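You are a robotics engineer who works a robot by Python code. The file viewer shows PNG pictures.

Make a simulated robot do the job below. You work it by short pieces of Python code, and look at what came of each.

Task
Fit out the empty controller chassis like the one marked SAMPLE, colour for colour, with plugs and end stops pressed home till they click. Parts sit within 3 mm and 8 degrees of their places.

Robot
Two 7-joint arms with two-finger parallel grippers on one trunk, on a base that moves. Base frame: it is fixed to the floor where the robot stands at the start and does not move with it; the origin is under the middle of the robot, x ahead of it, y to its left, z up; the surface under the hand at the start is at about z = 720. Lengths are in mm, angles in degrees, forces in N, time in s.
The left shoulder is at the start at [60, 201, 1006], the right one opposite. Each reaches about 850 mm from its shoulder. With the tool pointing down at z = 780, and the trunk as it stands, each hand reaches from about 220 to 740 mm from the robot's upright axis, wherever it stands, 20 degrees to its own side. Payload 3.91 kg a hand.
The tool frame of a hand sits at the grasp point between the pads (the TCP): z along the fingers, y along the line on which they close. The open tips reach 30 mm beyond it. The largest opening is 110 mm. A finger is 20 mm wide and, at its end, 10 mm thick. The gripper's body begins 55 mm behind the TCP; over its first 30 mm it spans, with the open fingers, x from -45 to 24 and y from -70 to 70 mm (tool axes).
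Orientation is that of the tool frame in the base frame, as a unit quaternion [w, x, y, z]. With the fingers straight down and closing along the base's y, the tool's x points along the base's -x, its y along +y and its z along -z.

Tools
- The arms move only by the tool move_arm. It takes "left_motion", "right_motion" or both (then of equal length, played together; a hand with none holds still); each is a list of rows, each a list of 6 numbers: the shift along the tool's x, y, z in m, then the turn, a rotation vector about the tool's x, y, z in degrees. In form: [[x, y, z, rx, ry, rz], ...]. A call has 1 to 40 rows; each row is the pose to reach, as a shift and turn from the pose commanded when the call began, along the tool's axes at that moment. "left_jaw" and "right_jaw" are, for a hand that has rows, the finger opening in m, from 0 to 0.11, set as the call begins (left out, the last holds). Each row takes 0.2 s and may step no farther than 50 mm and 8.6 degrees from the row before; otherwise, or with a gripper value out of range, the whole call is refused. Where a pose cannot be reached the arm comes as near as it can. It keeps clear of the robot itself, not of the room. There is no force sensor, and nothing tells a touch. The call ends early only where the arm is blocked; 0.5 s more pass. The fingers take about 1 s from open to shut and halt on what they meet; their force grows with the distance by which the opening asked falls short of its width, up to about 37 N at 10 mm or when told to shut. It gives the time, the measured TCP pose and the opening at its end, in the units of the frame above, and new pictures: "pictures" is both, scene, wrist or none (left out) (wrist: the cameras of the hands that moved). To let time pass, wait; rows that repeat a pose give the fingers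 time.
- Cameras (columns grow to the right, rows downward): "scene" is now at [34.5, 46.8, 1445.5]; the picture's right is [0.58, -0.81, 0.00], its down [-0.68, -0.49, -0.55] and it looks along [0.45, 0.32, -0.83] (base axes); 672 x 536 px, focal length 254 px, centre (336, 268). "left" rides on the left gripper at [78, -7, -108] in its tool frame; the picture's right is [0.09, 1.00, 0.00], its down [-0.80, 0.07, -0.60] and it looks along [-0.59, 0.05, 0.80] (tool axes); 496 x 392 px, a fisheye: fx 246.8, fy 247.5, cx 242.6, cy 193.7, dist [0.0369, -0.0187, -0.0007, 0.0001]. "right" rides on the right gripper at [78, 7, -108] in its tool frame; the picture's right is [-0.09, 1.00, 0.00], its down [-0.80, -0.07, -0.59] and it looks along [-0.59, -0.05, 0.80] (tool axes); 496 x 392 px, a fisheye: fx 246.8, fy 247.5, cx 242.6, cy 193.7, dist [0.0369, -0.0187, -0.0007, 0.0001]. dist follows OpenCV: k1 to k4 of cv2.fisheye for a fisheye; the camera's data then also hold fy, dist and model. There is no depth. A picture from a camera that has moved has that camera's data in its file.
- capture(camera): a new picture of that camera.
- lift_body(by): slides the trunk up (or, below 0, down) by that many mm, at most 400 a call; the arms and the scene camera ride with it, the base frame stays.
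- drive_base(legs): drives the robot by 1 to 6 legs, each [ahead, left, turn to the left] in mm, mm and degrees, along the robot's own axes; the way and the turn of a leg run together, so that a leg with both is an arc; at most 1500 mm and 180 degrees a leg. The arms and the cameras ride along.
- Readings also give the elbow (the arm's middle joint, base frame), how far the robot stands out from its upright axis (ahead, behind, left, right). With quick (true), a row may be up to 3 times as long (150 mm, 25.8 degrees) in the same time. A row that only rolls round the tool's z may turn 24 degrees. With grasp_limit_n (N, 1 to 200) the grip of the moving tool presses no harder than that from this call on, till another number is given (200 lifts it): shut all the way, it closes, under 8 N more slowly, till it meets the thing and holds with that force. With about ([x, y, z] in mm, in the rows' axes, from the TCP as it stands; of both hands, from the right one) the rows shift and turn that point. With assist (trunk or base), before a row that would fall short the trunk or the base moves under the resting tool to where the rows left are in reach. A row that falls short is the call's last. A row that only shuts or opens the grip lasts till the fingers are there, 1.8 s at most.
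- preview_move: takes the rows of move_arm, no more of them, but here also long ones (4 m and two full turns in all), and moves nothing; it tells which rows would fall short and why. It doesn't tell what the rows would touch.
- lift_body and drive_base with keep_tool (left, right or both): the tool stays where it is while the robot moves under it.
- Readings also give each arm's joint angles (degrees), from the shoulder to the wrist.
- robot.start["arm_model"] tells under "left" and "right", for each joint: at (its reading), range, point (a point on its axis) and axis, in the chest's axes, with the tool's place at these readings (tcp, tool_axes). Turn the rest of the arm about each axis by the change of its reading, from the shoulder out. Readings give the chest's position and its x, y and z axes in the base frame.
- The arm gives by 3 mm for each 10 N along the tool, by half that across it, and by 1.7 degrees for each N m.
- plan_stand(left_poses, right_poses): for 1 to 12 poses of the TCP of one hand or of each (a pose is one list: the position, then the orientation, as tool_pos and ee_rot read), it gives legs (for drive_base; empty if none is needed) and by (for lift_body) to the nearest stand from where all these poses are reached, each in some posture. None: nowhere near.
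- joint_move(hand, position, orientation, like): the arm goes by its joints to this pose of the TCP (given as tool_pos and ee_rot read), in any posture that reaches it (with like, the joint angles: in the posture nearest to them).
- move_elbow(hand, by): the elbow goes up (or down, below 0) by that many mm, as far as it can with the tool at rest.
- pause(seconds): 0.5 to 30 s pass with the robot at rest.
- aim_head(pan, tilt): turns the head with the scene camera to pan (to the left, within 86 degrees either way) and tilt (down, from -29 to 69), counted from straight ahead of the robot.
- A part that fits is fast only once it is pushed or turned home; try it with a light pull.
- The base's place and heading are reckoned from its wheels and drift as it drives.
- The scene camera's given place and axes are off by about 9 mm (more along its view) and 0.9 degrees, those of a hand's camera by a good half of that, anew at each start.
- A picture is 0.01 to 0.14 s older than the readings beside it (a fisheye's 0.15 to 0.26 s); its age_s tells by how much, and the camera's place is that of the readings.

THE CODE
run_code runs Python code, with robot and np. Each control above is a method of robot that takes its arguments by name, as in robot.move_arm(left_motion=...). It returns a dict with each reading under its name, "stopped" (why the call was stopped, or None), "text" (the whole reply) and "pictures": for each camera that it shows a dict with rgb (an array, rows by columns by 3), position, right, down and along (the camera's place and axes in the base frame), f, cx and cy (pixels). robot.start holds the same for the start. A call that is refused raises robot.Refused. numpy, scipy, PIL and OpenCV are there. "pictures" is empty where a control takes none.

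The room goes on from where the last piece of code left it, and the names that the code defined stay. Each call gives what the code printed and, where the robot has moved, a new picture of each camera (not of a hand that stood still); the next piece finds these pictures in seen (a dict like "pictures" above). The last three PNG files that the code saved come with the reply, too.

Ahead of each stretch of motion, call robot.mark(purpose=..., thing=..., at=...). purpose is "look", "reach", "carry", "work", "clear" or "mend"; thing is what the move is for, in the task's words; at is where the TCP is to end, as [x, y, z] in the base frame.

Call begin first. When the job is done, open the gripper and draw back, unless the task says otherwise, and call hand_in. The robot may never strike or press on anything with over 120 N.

Request:
begin()

```text
The code runs in /workdir/runs/start0.
clock: 0.0
left_tool_pos: [334.9, 409.9, 1033.7]
left_ee_rot: [-0.001, 0.0, 1.0, -0.001]
left_opening: 109.9
left_joint angles: [20.3, -2.0, -2.2, 100.5, -19.3, 74.4, -18.5]
left_elbow: [47.0, 313.0, 1325.0]
right_tool_pos: [309.0, 18.1, 982.0]
right_ee_rot: [0.0, -0.001, 1.0, -0.001]
right_opening: 110.1
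right_joint angles: [-64.0, 25.0, -20.9, 109.3, -6.4, 61.4, 47.6]
right_elbow: [122.4, -188.1, 1339.3]
trunk travel left (down, up): [-450.0, 140.0]
robot x, y, heading: [-0.1, 3.6, -0.1]
stands out: [383.0, 287.0, 480.0, 294.0]
chest position: [1.1, 1.2, 1005.2]
chest axes: [[1.0, 0.0, -0.001], [0.0, 1.0, -0.0009], [0.001, 0.0009, 1.0]]
head pan, tilt: [35.8, 56.4]
at 0 s; pictures: scene, right, left
```

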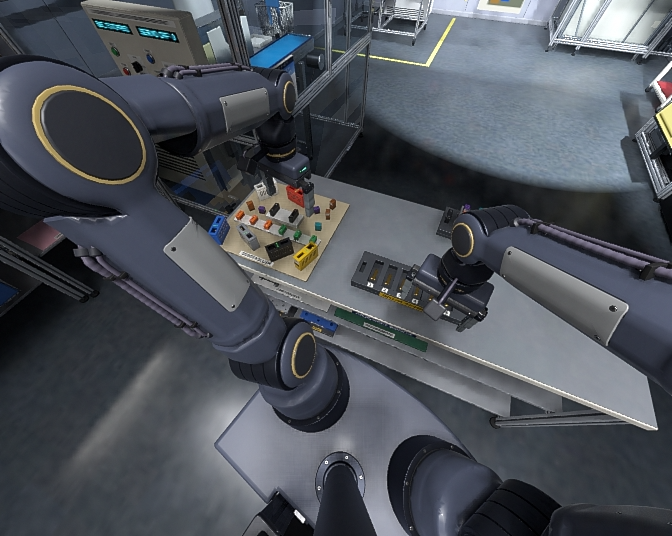

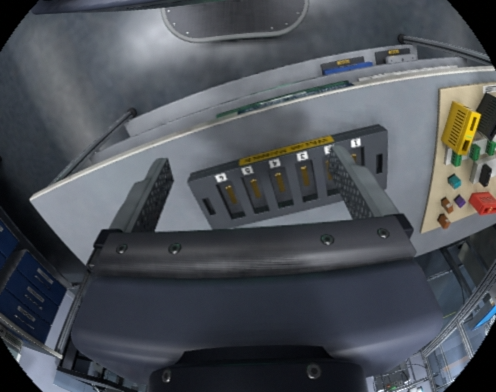

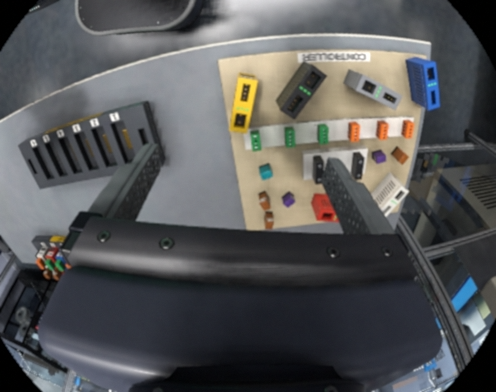

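```python
from PIL import Image
import cv2, os
print(robot.start.keys())
for k,v in robot.start.items():
    if k not in('pictures',): print(k, v)
for k,p in robot.start['pictures'].items():
    print(k,{a:b for a,b in p.items() if a!='rgb'})
def save(p,name,box=None,s=3):
    im=p['rgb'] if isinstance(p,dict) else p
    if box is not None:
        im=im[box[1]:box[3],box[0]:box[2]]
    im=cv2.resize(im,None,fx=s,fy=s,interpolation=cv2.INTER_CUBIC)
    Image.fromarray(im).save(name)
P0=robot.start['pictures']
save(P0['scene'],'s.png',(190,150,520,350),4)
save(P0['left'],'l.png',(200,30,460,250),5)
save(P0['right'],'r.png',(150,90,420,260),4)
```

```text
dict_keys(['stopped', 'text', 'clock', 'left_tool_pos', 'left_ee_rot', 'left_opening', 'left_joint angles', 'left_elbow', 'right_tool_pos', 'right_ee_rot', 'right_opening', 'right_joint angles', 'right_elbow', 'trunk travel left (down, up)', 'robot x, y, heading', 'stands out', 'chest position', 'chest axes', 'head pan, tilt', 'pictures', 'arm_model'])
stopped None
text clock: 0.0
left_tool_pos: [334.9, 409.9, 1033.7]
left_ee_rot: [-0.001, 0.0, 1.0, -0.001]
left_opening: 109.9
left_joint angles: [20.3, -2.0, -2.2, 100.5, -19.3, 74.4, -18.5]
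left_elbow: [47.0, 313.0, 1325.0]
right_tool_pos: [309.0, 18.1, 982.0]
right_ee_rot: [0.0, -0.001, 1.0, -0.001]
right_opening: 110.1
right_joint angles: [-64.0, 25.0, -20.9, 109.3, -6.4, 61.4, 47.6]
right_elbow: [122.4, -188.1, 1339.3]
trunk travel left (down, up): [-450.0, 140.0]
robot x, y, heading: [-0.1, 3.6, -0.1]
stands out: [383.0, 287.0, 480.0, 294.0]
chest position: [1.1, 1.2, 1005.2]
chest axes: [[1.0, 0.0, -0.001], [0.0, 1.0, -0.0009], [0.001, 0.0009, 1.0]]
head pan, tilt: [35.8, 56.4]
clock 0.0
left_tool_pos [334.9, 409.9, 1033.7]
left_ee_rot [-0.001, 0.0, 1.0, -0.001]
left_opening 109.9
left_joint angles [20.3, -2.0, -2.2, 100.5, -19.3, 74.4, -18.5]
left_elbow [47.0, 313.0, 1325.0]
right_tool_pos [309.0, 18.1, 982.0]
right_ee_rot [0.0, -0.001, 1.0, -0.001]
right_opening 110.1
right_joint angles [-64.0, 25.0, -20.9, 109.3, -6.4, 61.4, 47.6]
right_elbow [122.4, -188.1, 1339.3]
trunk travel left (down, up) [-450.0, 140.0]
robot x, y, heading [-0.1, 3.6, -0.1]
stands out [383.0, 287.0, 480.0, 294.0]
chest position [1.1, 1.2, 1005.2]
chest axes [[1.0, 0.0, -0.001], [0.0, 1.0, -0.0009], [0.001, 0.0009, 1.0]]
head pan, tilt [35.8, 56.4]
arm_model {'left': {'at': [20.31, -1.98, -2.2, 100.45, -19.28, 74.44, -18.46], 'range': [[-129.0, 129.0], [-84.0, 118.0], [-147.0, 147.0], [2.0, 152.0], [-164.0, 164.0], [-115.0, 115.0], [-172.0, 172.0]], 'point': [[59.1, 145.4, -150.8], [59.0, 200.5, 0.5], [55.6, 234.0, 96.1], [47.7, 312.2, 319.3], [139.0, 342.7, 292.6], [332.9, 407.4, 235.9], [333.0, 407.5, 165.9]], 'axis': [[-0.001, 0.342, 0.9397], [-0.3468, 0.8812, -0.3211], [0.0333, -0.3306, -0.9432], [-0.3826, 0.8676, -0.3176], [-0.9141, -0.3053, 0.2671], [-0.3166, 0.9485, 0.0006], [-0.0009, -0.0009, 1.0]], 'slides': [False, False, False, False, False, False, False], 'tcp': [333.1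, 407.6, 30.9], 'tool_axes': [[-1.0, 0.0001, -0.0009], [0.0001, 1.0, 0.0009], [0.0009, 0.0009, -1.0]]}, 'right': {'at': [-64.0, 25.02, -20.94, 109.31, -6.43, 61.36, 47.6], 'range': [[-129.0, 129.0], [-84.0, 118.0], [-147.0, 147.0], [2.0, 152.0], [-164.0, 164.0], [-115.0, 115.0], [-172.0, 172.0]], 'point': [[59.1, -147.0, -151.0], [59.0, -202.3, 0.1], [77.7, -197.7, 99.7], [121.3, -187.0, 331.9], [180.4, -122.2, 284.2], [306.1, 15.3, 182.8], [306.2, 15.4, 112.8]], 'axis': [[0.001, 0.3438, -0.9391], [-0.899, 0.4116, 0.1498], [0.1844, 0.0455, 0.9818], [-0.6977, 0.7097, 0.0982], [0.5924, 0.6485, -0.4781], [-0.7384, 0.6744, -0.0001], [0.001, 0.0009, -1.0]], 'slides': [False, False, False, False, False, False, False], 'tcp': [306.3, 15.5, -22.2], 'tool_axes': [[-1.0, 0.0001, -0.001], [0.0001, 1.0, 0.0009], [0.001, 0.0009, -1.0]]}}
scene {'position': array([  34.5,   46.8, 1445.5]), 'right': array([ 5.848e-01, -8.112e-01,  2.000e-04]), 'down': array([-0.6762, -0.4876, -0.5523]), 'along': array([ 0.4481,  0.3229, -0.8336]), 'f': 254.2, 'cx': 336.0, 'cy': 268.0, 'age_s': 0.09}
right {'position': array([ 230. ,   23.9, 1092.4]), 'right': array([ 0.0868,  0.9962, -0.0018]), 'down': array([ 0.8009, -0.0687,  0.5949]), 'along': array([ 0.5926, -0.0529, -0.8038]), 'f': 246.8, 'cx': 242.6, 'cy': 193.7, 'fy': 247.5, 'dist': array([ 0.0369, -0.0187, -0.0007,  0.0001]), 'model': 'fisheye', 'age_s': 0.235}
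left {'position': array([ 258.1,  403.8, 1143.9]), 'right': array([-0.0868,  0.9962, -0.0019]), 'down': array([0.8015, 0.071 , 0.5938]), 'along': array([ 0.5917,  0.05  , -0.8046]), 'f': 246.8, 'cx': 242.6, 'cy': 193.7, 'fy': 247.5, 'dist': array([ 0.0369, -0.0187, -0.0007,  0.0001]), 'model': 'fisheye', 'age_s': 0.237}
at 0 s; pictures: s.png, l.png, r.png
```

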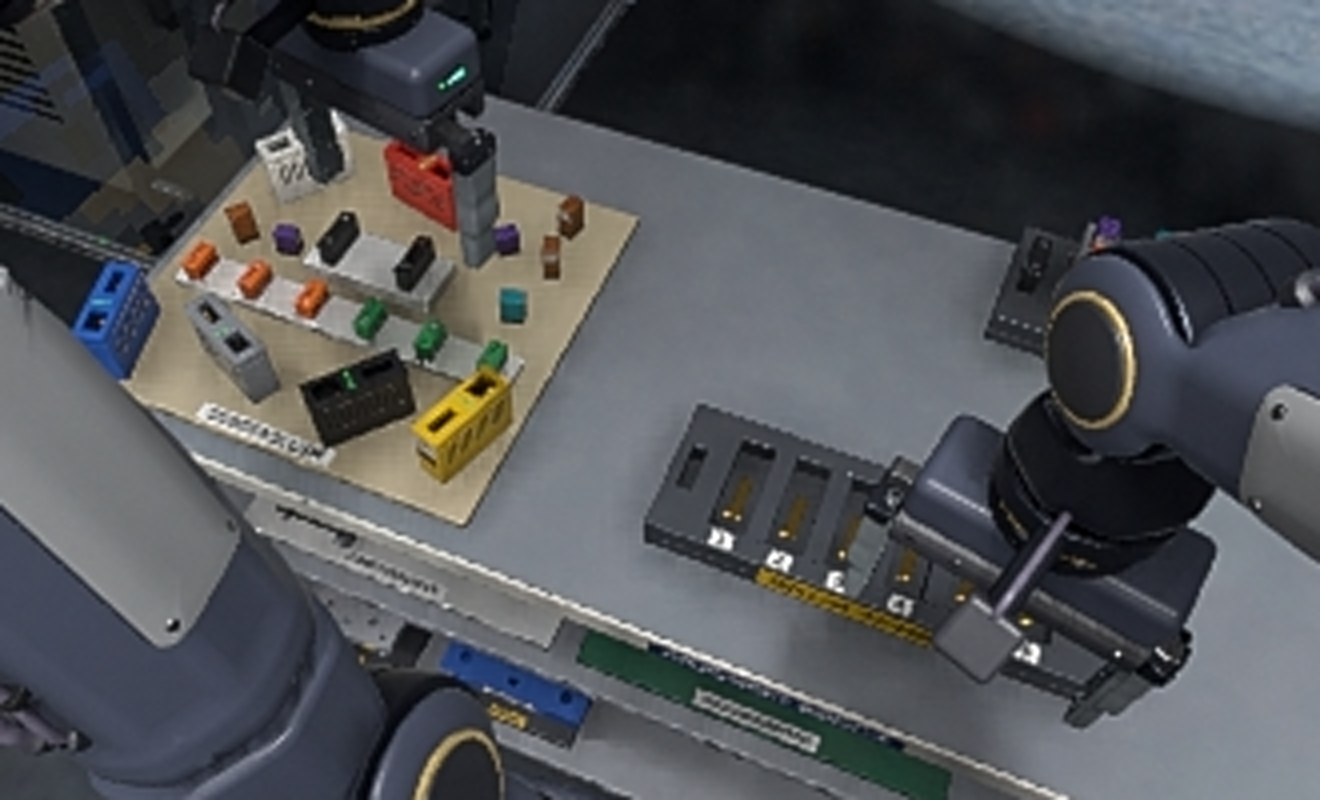

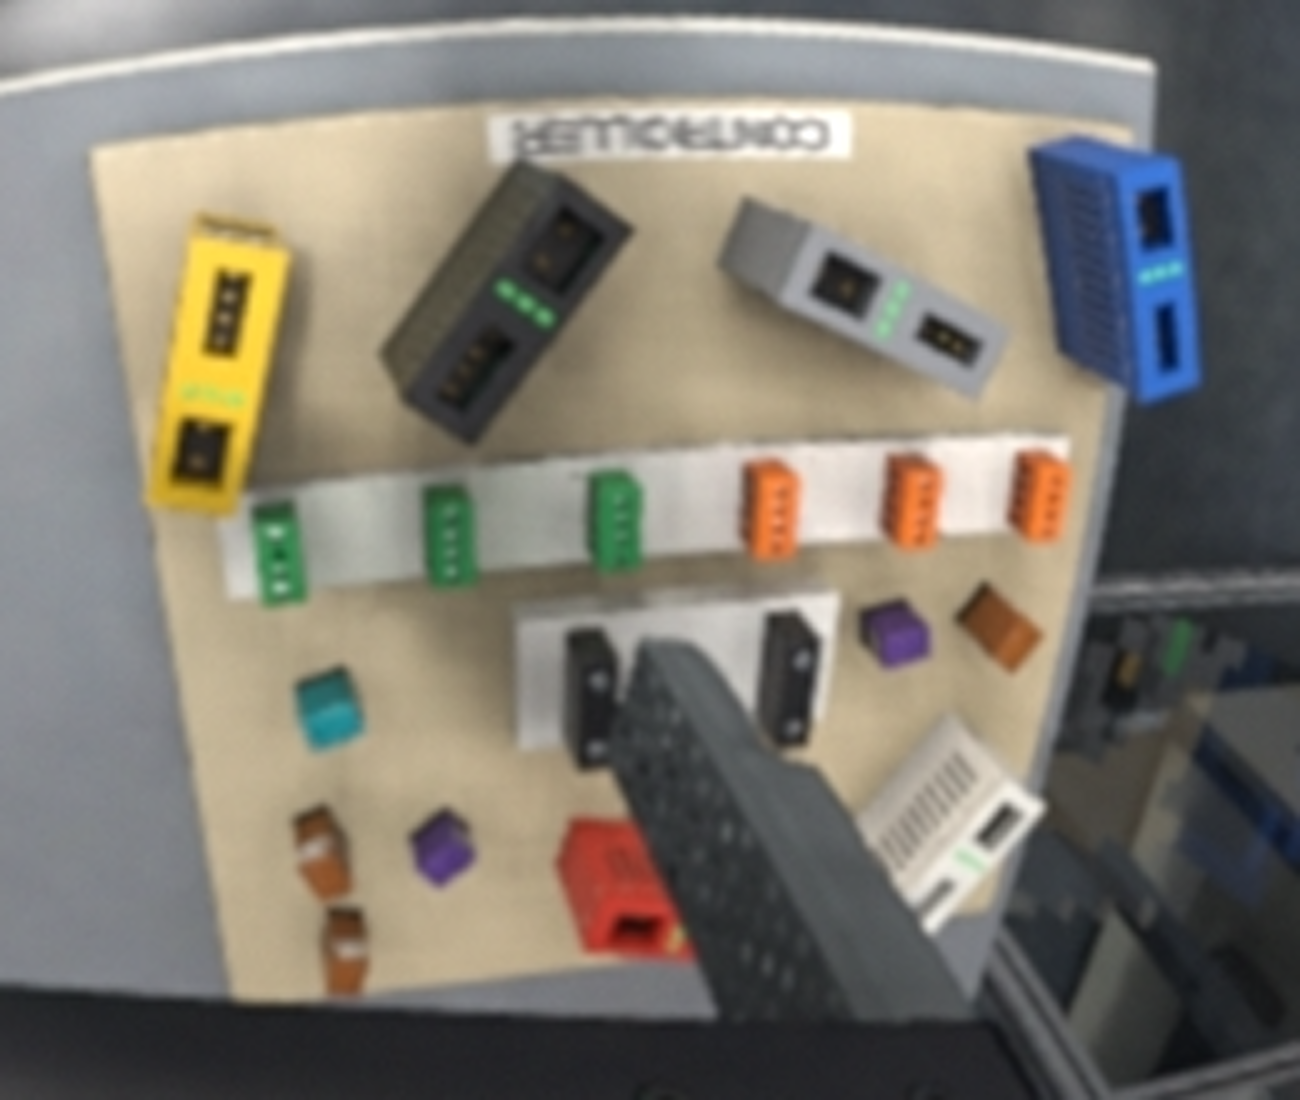

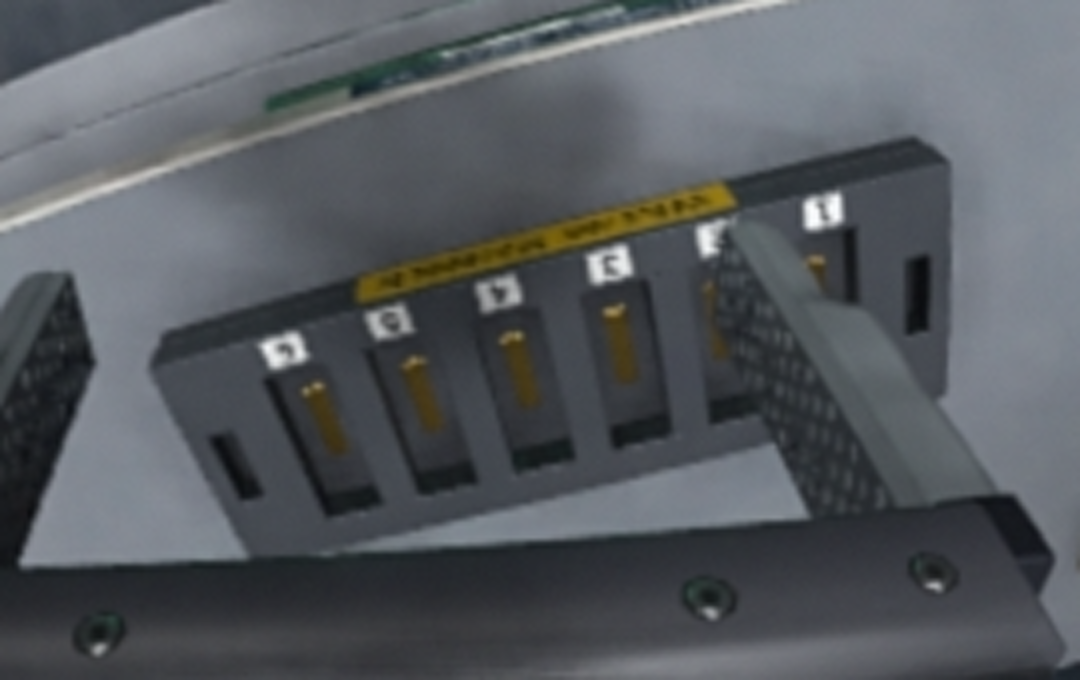

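```python
from scipy.spatial.transform import Rotation as Rot
def camR(p): return np.array([p['right'],p['down'],p['along']],float)
def ray(p,u,v):
    if p.get('model')=='fisheye':
        x=(u-p['cx'])/p['f']; y=(v-p['cy'])/p['fy']
        td=np.hypot(x,y); k=p['dist']; t=td
        for _ in range(20):
            t2=t*t
            t-= (t*(1+k[0]*t2+k[1]*t2**2+k[2]*t2**3+k[3]*t2**4)-td)/(1+3*k[0]*t2+5*k[1]*t2**2+7*k[2]*t2**3+9*k[3]*t2**4)
        s=np.sin(t)/max(td,1e-9)
        d=np.array([x*s,y*s,np.cos(t)])
    else:
        d=np.array([(u-p['cx'])/p['f'],(v-p['cy'])/p['f'],1.])
    d=camR(p).T@d
    return d/np.linalg.norm(d)
def bp(p,u,v,z):
    d=ray(p,u,v); o=np.array(p['position'],float)
    return o+d*(z-o[2])/d[2]
def proj(p,X):
    X=np.asarray(X,float)
    c=(X-np.array(p['position']))@camR(p).T
    if p.get('model')=='fisheye':
        r=np.hypot(c[...,0],c[...,1]); t=np.arctan2(r,c[...,2]); k=p['dist']; t2=t*t
        td=t*(1+k[0]*t2+k[1]*t2**2+k[2]*t2**3+k[3]*t2**4)
        s=td/np.maximum(r,1e-9)
        return np.stack([p['cx']+p['f']*c[...,0]*s,p['cy']+p['fy']*c[...,1]*s],-1)
    return np.stack([p['cx']+p['f']*c[...,0]/c[...,2],p['cy']+p['f']*c[...,1]/c[...,2]],-1)
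def ortho(p,xr,yr,z,s=3,grid=20,name=None,gamma=1.0):
    # picture up = +x, picture left = +y
    xs=xr[1]-(np.arange(int((xr[1]-xr[0])*s))+.5)/s; ys=yr[1]-(np.arange(int((yr[1]-yr[0])*s))+.5)/s
    Y,X=np.meshgrid(ys,xs)
    uv=proj(p,np.stack([X,Y,np.full_like(X,z)],-1)).astype(np.float32)
    im=cv2.remap(p['rgb'],uv[...,0],uv[...,1],cv2.INTER_CUBIC)
    if gamma!=1: im=(255*(im/255.)**gamma).astype(np.uint8)
    if grid:
        for x in range(int(np.ceil(xr[0]/grid))*grid,int(xr[1])+1,grid):
            r=int((xr[1]-x)*s); cv2.line(im,(0,r),(8,r),(255,255,0),1); cv2.putText(im,str(x),(10,r+4),0,.4,(255,255,0),1)
            for y in range(int(np.ceil(yr[0]/grid))*grid,int(yr[1])+1,grid):
                c=int((yr[1]-y)*s); cv2.circle(im,(c,r),1,(255,0,255),-1)
        for y in range(int(np.ceil(yr[0]/grid))*grid,int(yr[1])+1,grid):
            c=int((yr[1]-y)*s); cv2.line(im,(c,0),(c,8),(255,255,0),1); cv2.putText(im,str(y),(c-12,20),0,.4,(255,255,0),1)
    if name: Image.fromarray(im).save(name)
    return im
ortho(P0['scene'],(200,800),(-350,750),720,1.3,50,'a.png')
ortho(P0['left'],(200,800),(-350,750),720,1.3,50,'b.png')
save(P0['left'],'l.png',(0,200,130,320),8)
```

```text
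at 0 s; pictures: a.png, b.png, l.png
```

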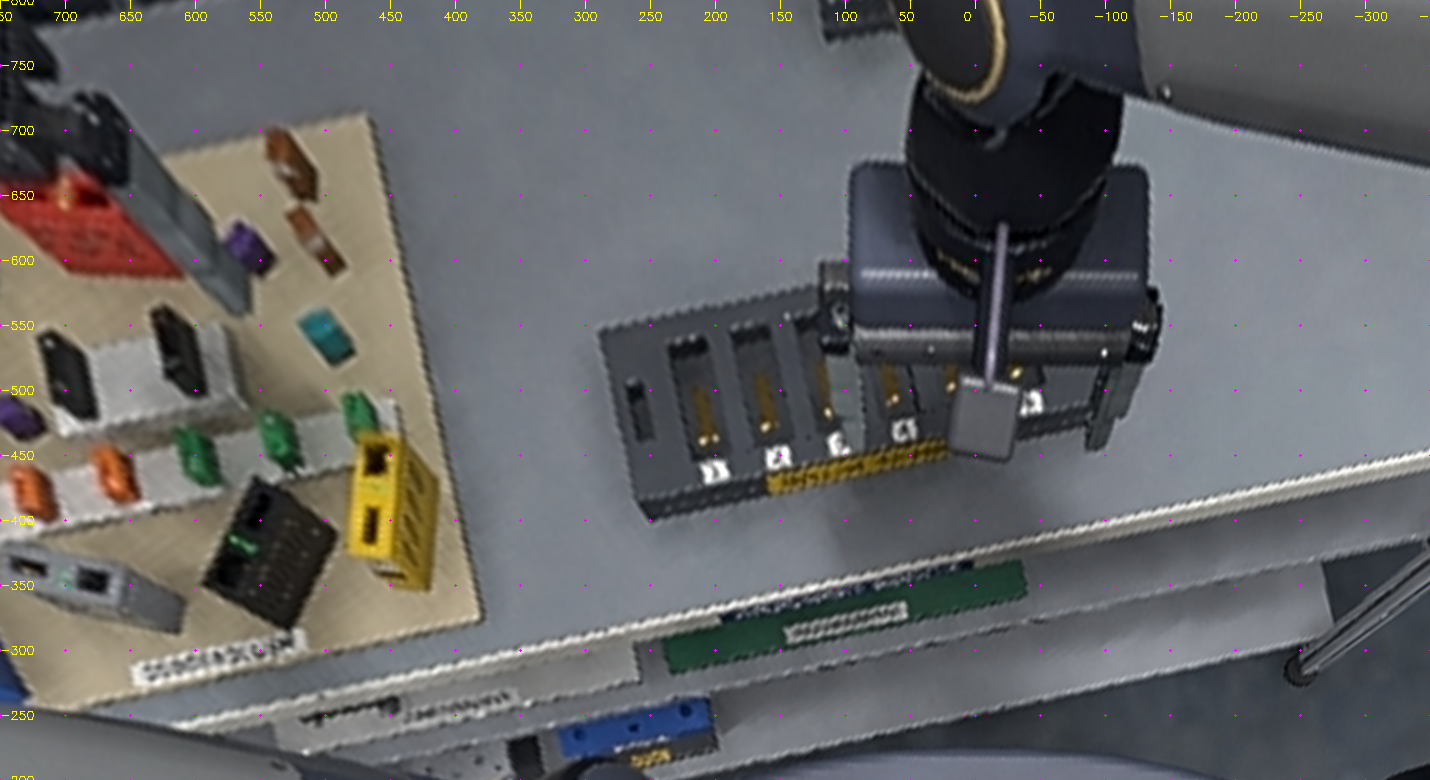

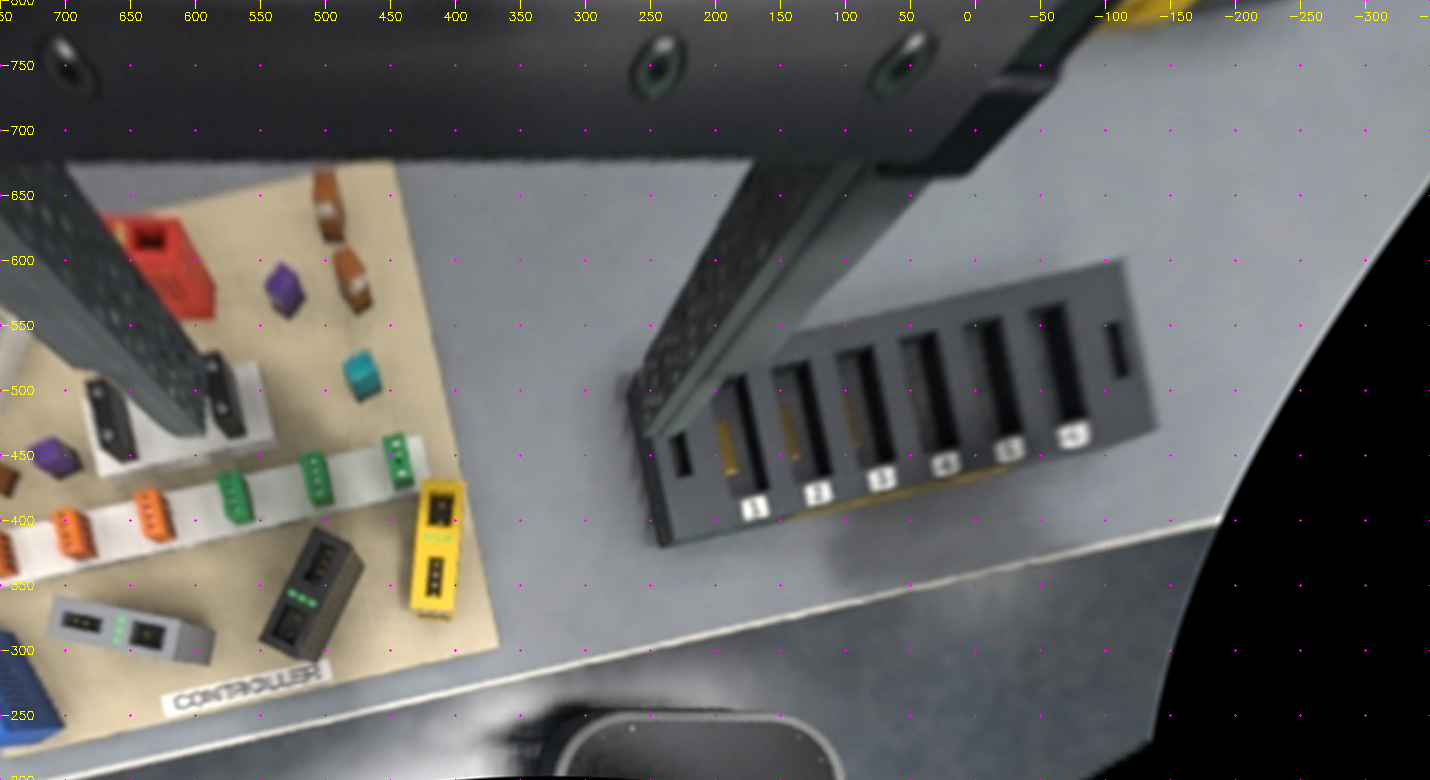

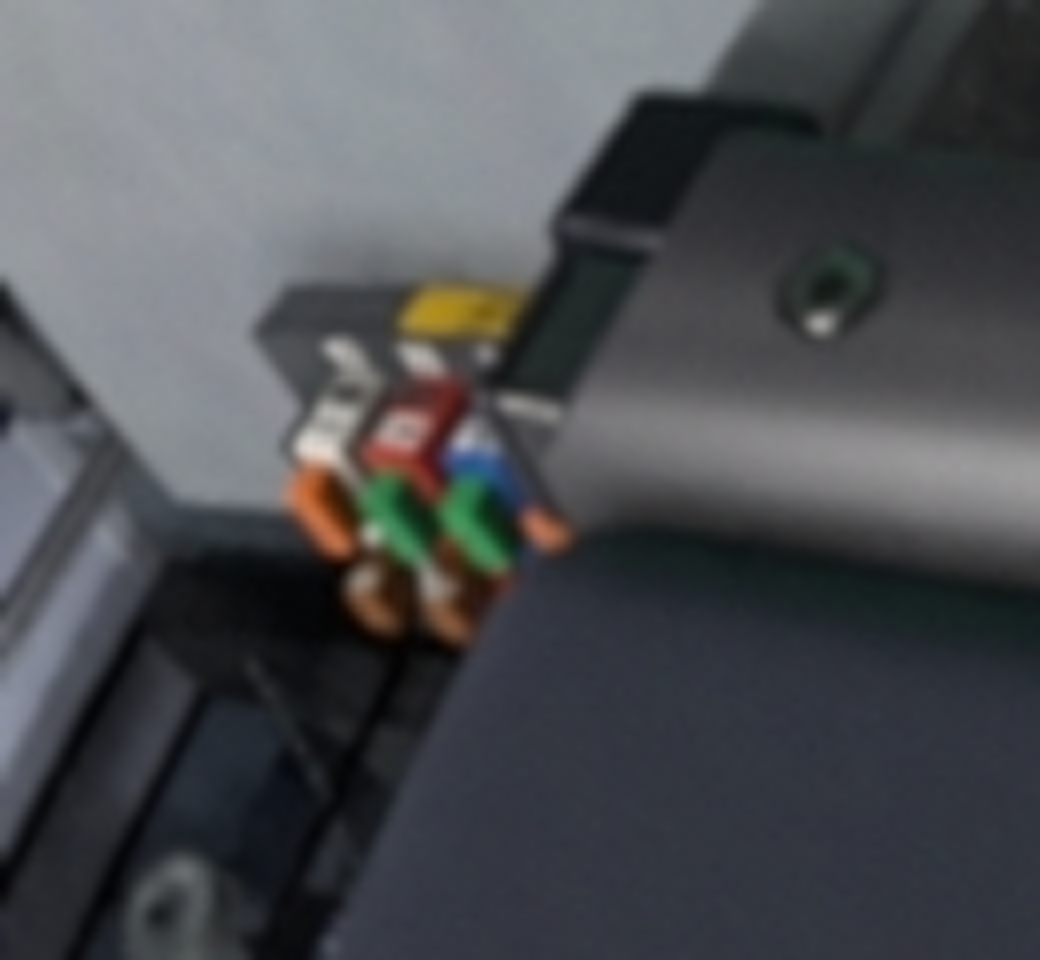

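```python
import time
def tri(obs):
    A=np.zeros((3,3));b=np.zeros(3)
    for p,(u,v) in obs:
        d=ray(p,u,v);M=np.eye(3)-np.outer(d,d);A+=M;b+=M@np.array(p['position'])
    X=np.linalg.solve(A,b)
    return X.round(1),[np.round(proj(p,X)-np.array(uv),1).tolist() for p,uv in obs]
S,L,R=P0['scene'],P0['left'],P0['right']
def c(box,s,x,y): return (box[0]+(x+.5)/s-.5,box[1]+(y+.5)/s-.5)
sb=(190,150);lb=(200,30);rb=(150,90)
print('mat near right',tri([(S,c(sb,4,467,524)),(L,c(lb,5,92,150)),(R,(440,89))]))
print('mat far right',tri([(S,c(sb,4,640,217)),(L,c(lb,5,236,1000)),(R,(421,233))]))
print('label1',tri([(S,c(sb,4,721,540)),(L,(114.5,117)),(R,c(rb,4,823,211))]))
print('label3',tri([(S,c(sb,4,836,581)),(L,(77,128)),(R,c(rb,4,609,264))]))
print('label6',tri([(L,(33,143)),(R,c(rb,4,284,351))]))
print('teal',tri([(S,c(sb,4,513,298)),(L,c(lb,5,332,725))]))
print(bp(S,*c(sb,4,985,338),740),bp(S,*c(sb,4,1025,228),760))
print(bp(L,*c((0,200),8,290,287),735),bp(L,*c((0,200),8,255,330),755))
```

```text
mat near right (array([306.8, 366.2, 735.1]), [[-1.5, 3.7], [-1.2, 3.3], [2.7, 4.1]])
mat far right (array([677.1, 451.9, 730.7]), [[-1.8, 4.7], [1.0, 3.7], [-0.2, 4.2]])
label1 (array([400.8, 189.4, 759. ]), [[-1.9, 3.5], [-0.7, 2.5], [1.3, 5.0]])
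label3 (array([420.8, 101.3, 758.6]), [[-2.2, 3.6], [-0.6, 2.2], [1.0, 5.3]])
label6 (array([443.8, -31.1, 758.4]), [[0.2, -1.2], [-0.0, 1.7]])
teal (array([490.4, 461.7, 784.4]), [[-1.9, 2.3], [-1.5, 5.8]])
[747.48045291 111.00553853 740.        ] [880.53886482 134.91131258 760.        ]
[ 783.83364125 -220.64310236  735.        ] [ 791.02932737 -232.08415184  755.        ]
at 0 s; pictures: none, as the robot has not moved
```

```python
for i in range(2):
    r=robot.capture(camera='left')
    print(r.keys()); print(r['text'])
    print({a:b for a,b in r['pictures']['left'].items() if a!='rgb'})
print(np.abs(r['pictures']['left']['rgb'].astype(int)-L['rgb']).mean())
r=robot.preview_move(left_motion=[[0,0,0.1,0,0,0]])
print(r)
import inspect
print([m for m in dir(robot) if not m.startswith('_')])
save(L,'l.png',None,3)
save(S,'s.png',None,2)
```

```text
dict_keys(['stopped', 'text', 'taken', 'pictures'])
taken
{'position': array([ 258.1,  403.8, 1143.9]), 'right': array([-0.0868,  0.9962, -0.0019]), 'down': array([0.8015, 0.071 , 0.5938]), 'along': array([ 0.5917,  0.05  , -0.8046]), 'f': 246.8, 'cx': 242.6, 'cy': 193.7, 'fy': 247.5, 'dist': array([ 0.0369, -0.0187, -0.0007,  0.0001]), 'model': 'fisheye', 'age_s': 0.237}
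dict_keys(['stopped', 'text', 'taken', 'pictures'])
taken
{'position': array([ 258.1,  403.8, 1143.9]), 'right': array([-0.0868,  0.9962, -0.0019]), 'down': array([0.8015, 0.071 , 0.5938]), 'along': array([ 0.5917,  0.05  , -0.8046]), 'f': 246.8, 'cx': 242.6, 'cy': 193.7, 'fy': 247.5, 'dist': array([ 0.0369, -0.0187, -0.0007,  0.0001]), 'model': 'fisheye', 'age_s': 0.237}
1.5631223255431206
{'stopped': None, 'text': 'every row is in reach', 'every row is in reach': '', 'pictures': {}}
['Refused', 'start']
at 0 s; pictures: scene, l.png, s.png
```

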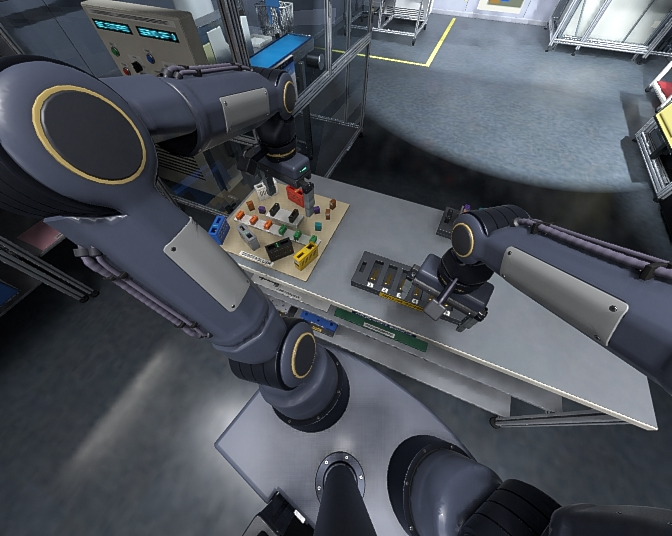

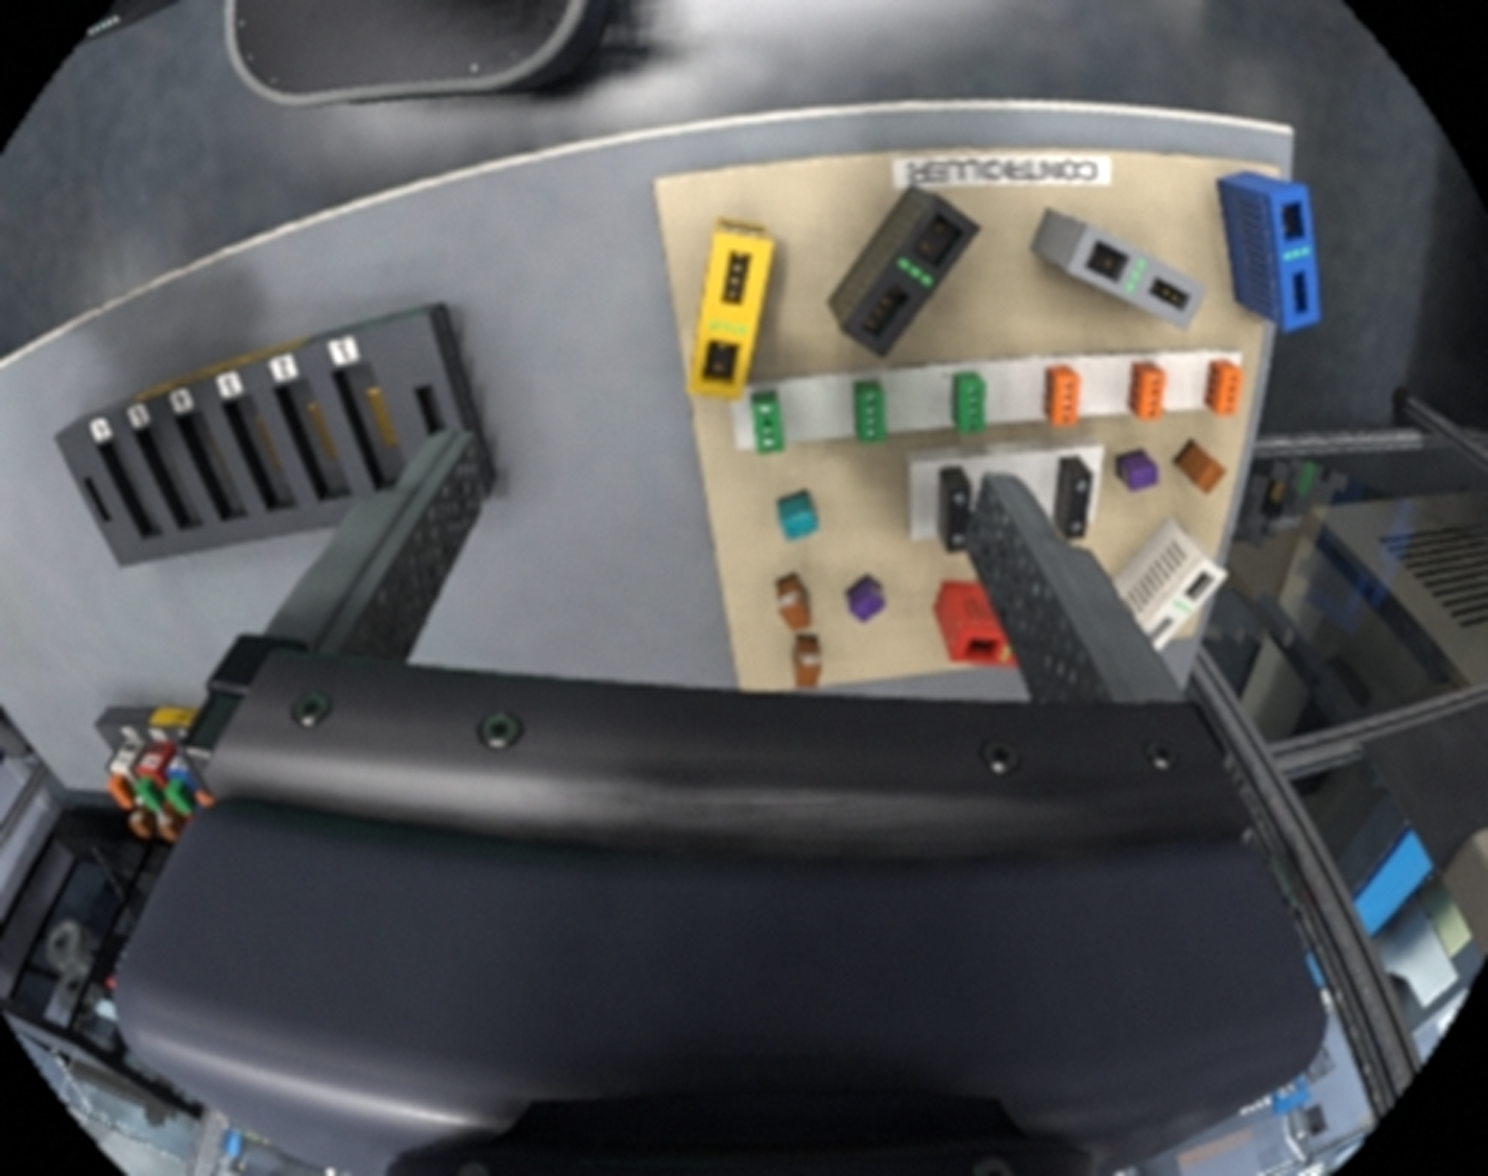

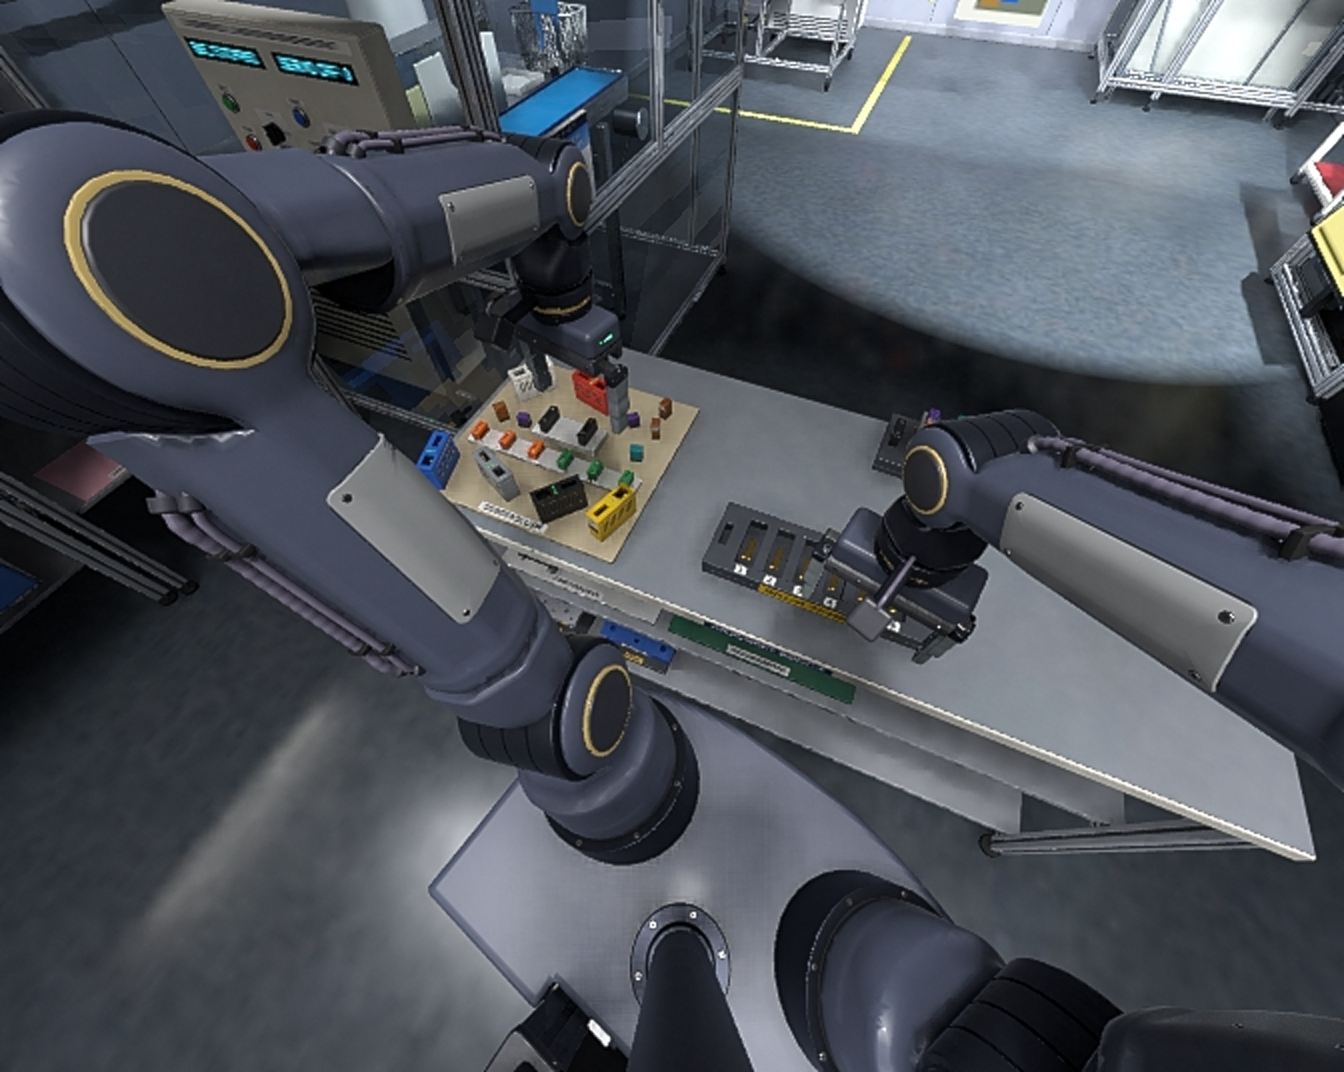

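```python
for n,uv in dict(cellcorner=(361,133),cell2=(325,176),cell3=(215,212),cell4=(165,195),rack=(96,293),rack2=(84,300),leg=(494,422)).items():
    print(n,bp(S,*uv,0).round())
print('cell rail L',bp(L,430,148,0).round(),bp(L,400,222,0).round(),bp(L,490,370,0).round())
for uv in [(76,10),(90,31),(110,34),(150,32),(180,27),(198,8)]:
    print(uv,[bp(L,*uv,z).round() for z in (200,300,400)])
print('table corner',bp(L,430,42,730).round(),bp(L,398,217,730).round(), bp(S,657,429,730).round())
AM=robot.start['arm_model']
def fk(hand,q,full=False):
    m=AM[hand]; R_=np.eye(3); t=np.zeros(3); pts=[];axs=[]
    for i in range(7):
        a=np.array(m['axis'][i]);a=a/np.linalg.norm(a);p=np.array(m['point'][i])
        pts.append(R_@p+t);axs.append(R_@a)
        Ri=Rot.from_rotvec(a*np.radians(q[i]-m['at'][i])).as_matrix()
        t=R_@(p-Ri@p)+t; R_=R_@Ri
    pos=R_@np.array(m['tcp'])+t; Rt=R_@np.array(m['tool_axes']).T
    return (pos,Rt,np.array(pts),np.array(axs)) if full else (pos,Rt)
def Rdown(yaw): return Rot.from_euler('z',yaw,degrees=True).as_matrix()@np.diag([-1.,1,-1])
def ik(hand,pos,Rt,q0,n=100):
    q=np.array(q0,float);rg=np.array(AM[hand]['range'])
    for _ in range(n):
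        p,Rc,pts,axs=fk(hand,q,True)
        e=np.r_[pos-p,300*Rot.from_matrix(Rt@Rc.T).as_rotvec()]
        if np.linalg.norm(e)<.05:break
        J=np.r_[np.cross(axs,p-pts).T,300*axs.T]
        e=e*min(1,60/np.linalg.norm(e))
        q=np.clip(q+np.degrees(J.T@np.linalg.solve(J@J.T+100*np.eye(6),e)),rg[:,0],rg[:,1])
    p,Rc=fk(hand,q)
    return q,np.linalg.norm(np.r_[pos-p,300*Rot.from_matrix(Rt@Rc.T).as_rotvec()])
items=dict(yellow=bp(L,244,104,790),black=bp(L,305,90,790),grey=bp(L,379,92,790),blue=bp(L,432,85,790),white=bp(L,394,203,790),red=bp(L,335,217,790),g1=bp(L,256,141,765),o3=bp(L,408,129,765),es1=bp(L,319,170,775),es2=bp(L,360,166,775),teal=bp(L,266,175,760),br1=bp(L,265,201,760),br2=bp(L,269,222,760),br3=bp(L,401,156,760),pu1=bp(L,289,201,760),pu2=bp(L,380,158,760),esl1=bp(L,142,135,757),esl2=bp(L,32,166,757))
for k,v in items.items(): print(k,v.round())
```

```text
cellcorner [2348. 1390.    0.]
cell2 [1557. 1266.    0.]
cell3 [ 682. 1704.    0.]
cell4 [ 567. 2206.    0.]
rack [-243. 1741.    0.]
rack2 [-312. 1752.    0.]
leg [ 532. -543.    0.]
cell rail L [ 654. 1584.    0.] [1253. 1645.    0.] [-15818. -22450.      0.]
(76, 10) [array([ 119., -267.,  200.]), array([ 134., -196.,  300.]), array([ 149., -125.,  400.])]
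(90, 31) [array([ 221., -199.,  200.]), array([ 225., -135.,  300.]), array([229., -71., 400.])]
(110, 34) [array([ 246., -106.,  200.]), array([247., -52., 300.]), array([249.,   2., 400.])]
(150, 32) [array([253.,  62., 200.]), array([254.,  98., 300.]), array([254., 135., 400.])]
(180, 27) [array([238., 176., 200.]), array([241., 200., 300.]), array([243., 225., 400.])]
(198, 8) [array([167., 238., 200.]), array([177., 256., 300.]), array([187., 273., 400.])]
table corner [189. 741. 730.] [601. 836. 730.] [ 493. -564.  730.]
yellow [357. 414. 790.]
black [326. 499. 790.]
grey [306. 618. 790.]
blue [268. 720. 790.]
white [514. 741. 790.]
red [560. 616. 790.]
g1 [426. 440. 765.]
o3 [362. 719. 765.]
es1 [465. 558. 775.]
es2 [448. 636. 775.]
teal [494. 467. 760.]
br1 [554. 473. 760.]
br2 [610. 490. 760.]
br3 [421. 731. 760.]
pu1 [550. 522. 760.]
pu2 [432. 683. 760.]
esl1 [431. 240. 757.]
esl2 [506. -65. 757.]
at 0 s; pictures: none, as the robot has not moved
```

```python
q0=AM['left']['at']
for base in [(10,140),(20,150),(10,120)]:
    ch=np.array([base[0],base[1],1006.])
    print(base)
    for k in ['white','red','br2','br3','blue','yellow','esl1','esl2']:
        out=[]
        for z in (760,900):
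            X=items[k].copy();X[2]=z
            q,e=ik('left',X-ch,Rdown(12),q0)
            out.append((q.round().astype(int).tolist(),round(e,1)))
        print('  ',k,out)
def quat(Rm):
    q=Rot.from_matrix(Rm).as_quat(); return [float(q[3]),float(q[0]),float(q[1]),float(q[2])]
poses=[[float(items[k][0]),float(items[k][1]),float(z)]+quat(Rdown(12)) for k in ['white','red','br2','blue','esl2'] for z in (765,900)]
print(robot.plan_stand(left_poses=poses)['text'])
```

```text
(10, 140)
   white [([39, 59, -7, 45, -10, 63, -26], np.float64(0.0)), ([35, 48, -8, 42, -10, 78, -26], np.float64(0.0))]
   red [([27, 56, -5, 60, -16, 56, -9], np.float64(0.0)), ([23, 44, -4, 57, -16, 71, -9], np.float64(0.0))]
   br2 [([15, 60, -2, 60, -21, 56, 7], np.float64(0.0)), ([11, 48, 0, 58, -21, 72, 7], np.float64(0.0))]
   br3 [([42, 46, -10, 72, -8, 48, -31], np.float64(0.0)), ([37, 32, -11, 69, -9, 65, -31], np.float64(0.0))]
   blue [([51, 33, -15, 97, -3, 33, -48], np.float64(0.0)), ([42, 15, -20, 95, -6, 53, -46], np.float64(0.0))]
   yellow [([7, 35, -10, 125, -43, 20, 37], np.float64(0.0)), ([12, 11, 5, 122, -29, 48, 25], np.float64(0.0))]
   esl1 [([-11, 50, 2, 109, -41, 32, 62], np.float64(0.0)), ([-8, 32, 14, 107, -33, 55, 55], np.float64(0.0))]
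   esl2 [([-34, 86, 14, 46, -34, 65, 68], np.float64(0.0)), ([-37, 75, 18, 43, -32, 80, 67], np.float64(0.0))]
(20, 150)
   white [([38, 56, -8, 51, -10, 60, -25], np.float64(0.0)), ([34, 45, -8, 48, -10, 75, -26], np.float64(0.0))]
   red [([26, 54, -5, 64, -17, 53, -8], np.float64(0.0)), ([22, 41, -4, 62, -17, 69, -8], np.float64(0.0))]
   br2 [([14, 58, -2, 64, -22, 54, 9], np.float64(0.0)), ([11, 46, 1, 62, -22, 70, 9], np.float64(0.0))]
   br3 [([41, 44, -10, 76, -9, 46, -30], np.float64(0.0)), ([36, 30, -11, 73, -9, 63, -30], np.float64(0.0))]
   blue [([51, 31, -15, 100, -3, 31, -49], np.float64(0.0)), ([41, 13, -21, 98, -6, 52, -46], np.float64(0.0))]
   yellow [([6, 35, -11, 127, -46, 19, 42], np.float64(0.0)), ([11, 10, 6, 125, -29, 48, 27], np.float64(0.0))]
   esl1 [([-13, 50, 2, 111, -43, 32, 65], np.float64(0.0)), ([-9, 32, 15, 108, -33, 54, 58], np.float64(0.0))]
   esl2 [([-35, 86, 15, 47, -34, 65, 69], np.float64(0.0)), ([-38, 75, 19, 43, -33, 80, 68], np.float64(0.0))]
(10, 120)
   white [([40, 62, -8, 38, -9, 66, -28], np.float64(0.0)), ([37, 51, -8, 35, -9, 81, -29], np.float64(0.0))]
   red [([28, 57, -5, 56, -15, 58, -12], np.float64(0.0)), ([24, 45, -4, 53, -15, 73, -12], np.float64(0.0))]
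   br2 [([17, 60, -2, 58, -20, 57, 5], np.float64(0.0)), ([13, 48, 0, 56, -20, 73, 4], np.float64(0.0))]
   br3 [([43, 48, -10, 67, -7, 51, -33], np.float64(0.0)), ([39, 35, -12, 65, -8, 67, -33], np.float64(0.0))]
   blue [([53, 34, -15, 93, -1, 36, -51], np.float64(0.0)), ([44, 18, -20, 91, -4, 55, -49], np.float64(0.0))]
   yellow [([11, 34, -10, 124, -41, 20, 31], np.float64(0.0)), ([14, 10, 3, 121, -28, 48, 20], np.float64(0.0))]
   esl1 [([-9, 49, 1, 110, -41, 32, 59], np.float64(0.0)), ([-6, 30, 13, 108, -32, 54, 52], np.float64(0.0))]
   esl2 [([-32, 83, 14, 52, -34, 63, 68], np.float64(0.0)), ([-35, 71, 18, 49, -32, 78, 67], np.float64(0.0))]
legs: [[0.0, 225.0, 0.0], [0.0, 0.0, -30.0]]
by: 0.0
at 0 s; pictures: scene
```

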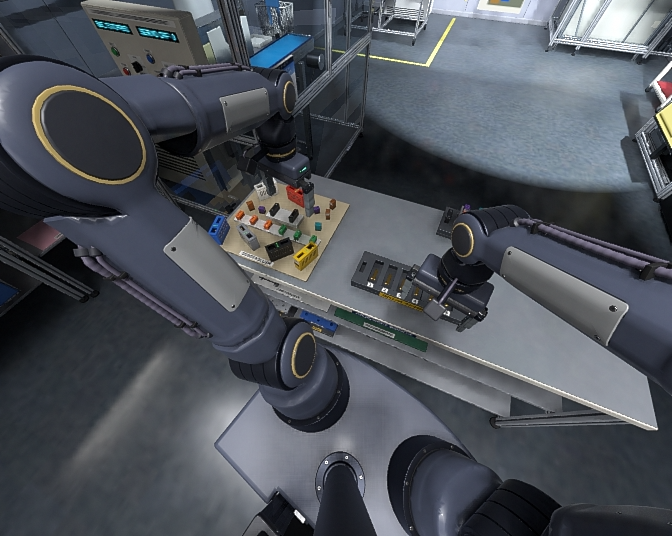

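```python
robot.mark(purpose='reach',thing='parts mat and empty controller chassis',at=[350,550,1034])
r=robot.drive_base(legs=[[15,140,0]])
print(r['text'])
LOG=[]
def snap(cam,n=4):
    ps=[robot.capture(camera=cam)['pictures'][cam] for _ in range(n)]
    p=dict(ps[-1]); p['rgb']=np.mean([q['rgb'].astype(float) for q in ps],0).round().astype(np.uint8)
    return p
R1=r
L1=snap('left');Rr1=snap('right');S1=snap('scene')
for p in (L1,Rr1,S1): print({a:b for a,b in p.items() if a in('position','along','right')})
save(L1,'l.png',None,3);save(Rr1,'r.png',None,3);save(S1,'s.png',(170,130,600,400),3)
```

```text
clock: 1.6
left_tool_pos: [351.4, 542.4, 1034.6]
left_ee_rot: [-0.001, 0.001, 1.0, -0.002]
left_opening: 109.9
left_joint angles: [20.3, -1.9, -2.2, 100.4, -19.2, 74.5, -18.5]
left_elbow: [63.9, 448.9, 1322.6]
right_tool_pos: [323.8, 151.0, 983.6]
right_ee_rot: [0.0, 0.0, 1.0, -0.002]
right_opening: 110.1
right_joint angles: [-64.0, 25.1, -20.9, 109.2, -6.4, 61.5, 47.6]
right_elbow: [138.5, -51.1, 1337.9]
trunk travel left (down, up): [-450.0, 140.0]
robot x, y, heading: [14.9, 132.8, -0.2]
stands out: [383.0, 287.0, 480.0, 294.0]
chest position: [16.0, 134.8, 1006.2]
chest axes: [[1.0, -0.0021, -0.0011], [0.002, 1.0, -0.0012], [0.0011, 0.0012, 1.0]]
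head pan, tilt: [35.8, 56.4]
{'position': array([ 275.3,  536.9, 1142.1]), 'right': array([-0.0858,  0.9963, -0.0036]), 'along': array([ 0.5897,  0.0479, -0.8063])}
{'position': array([ 246.2,  156.8, 1092.8]), 'right': array([ 0.0891,  0.996 , -0.0028]), 'along': array([ 0.5889, -0.0549, -0.8063])}
{'position': array([  50.1,  180.8, 1445.5]), 'right': array([ 5.832e-01, -8.123e-01,  4.000e-04]), 'along': array([ 0.4487,  0.3217, -0.8338])}
at 2 s; pictures: scene, right, left, l.png, r.png, s.png
```

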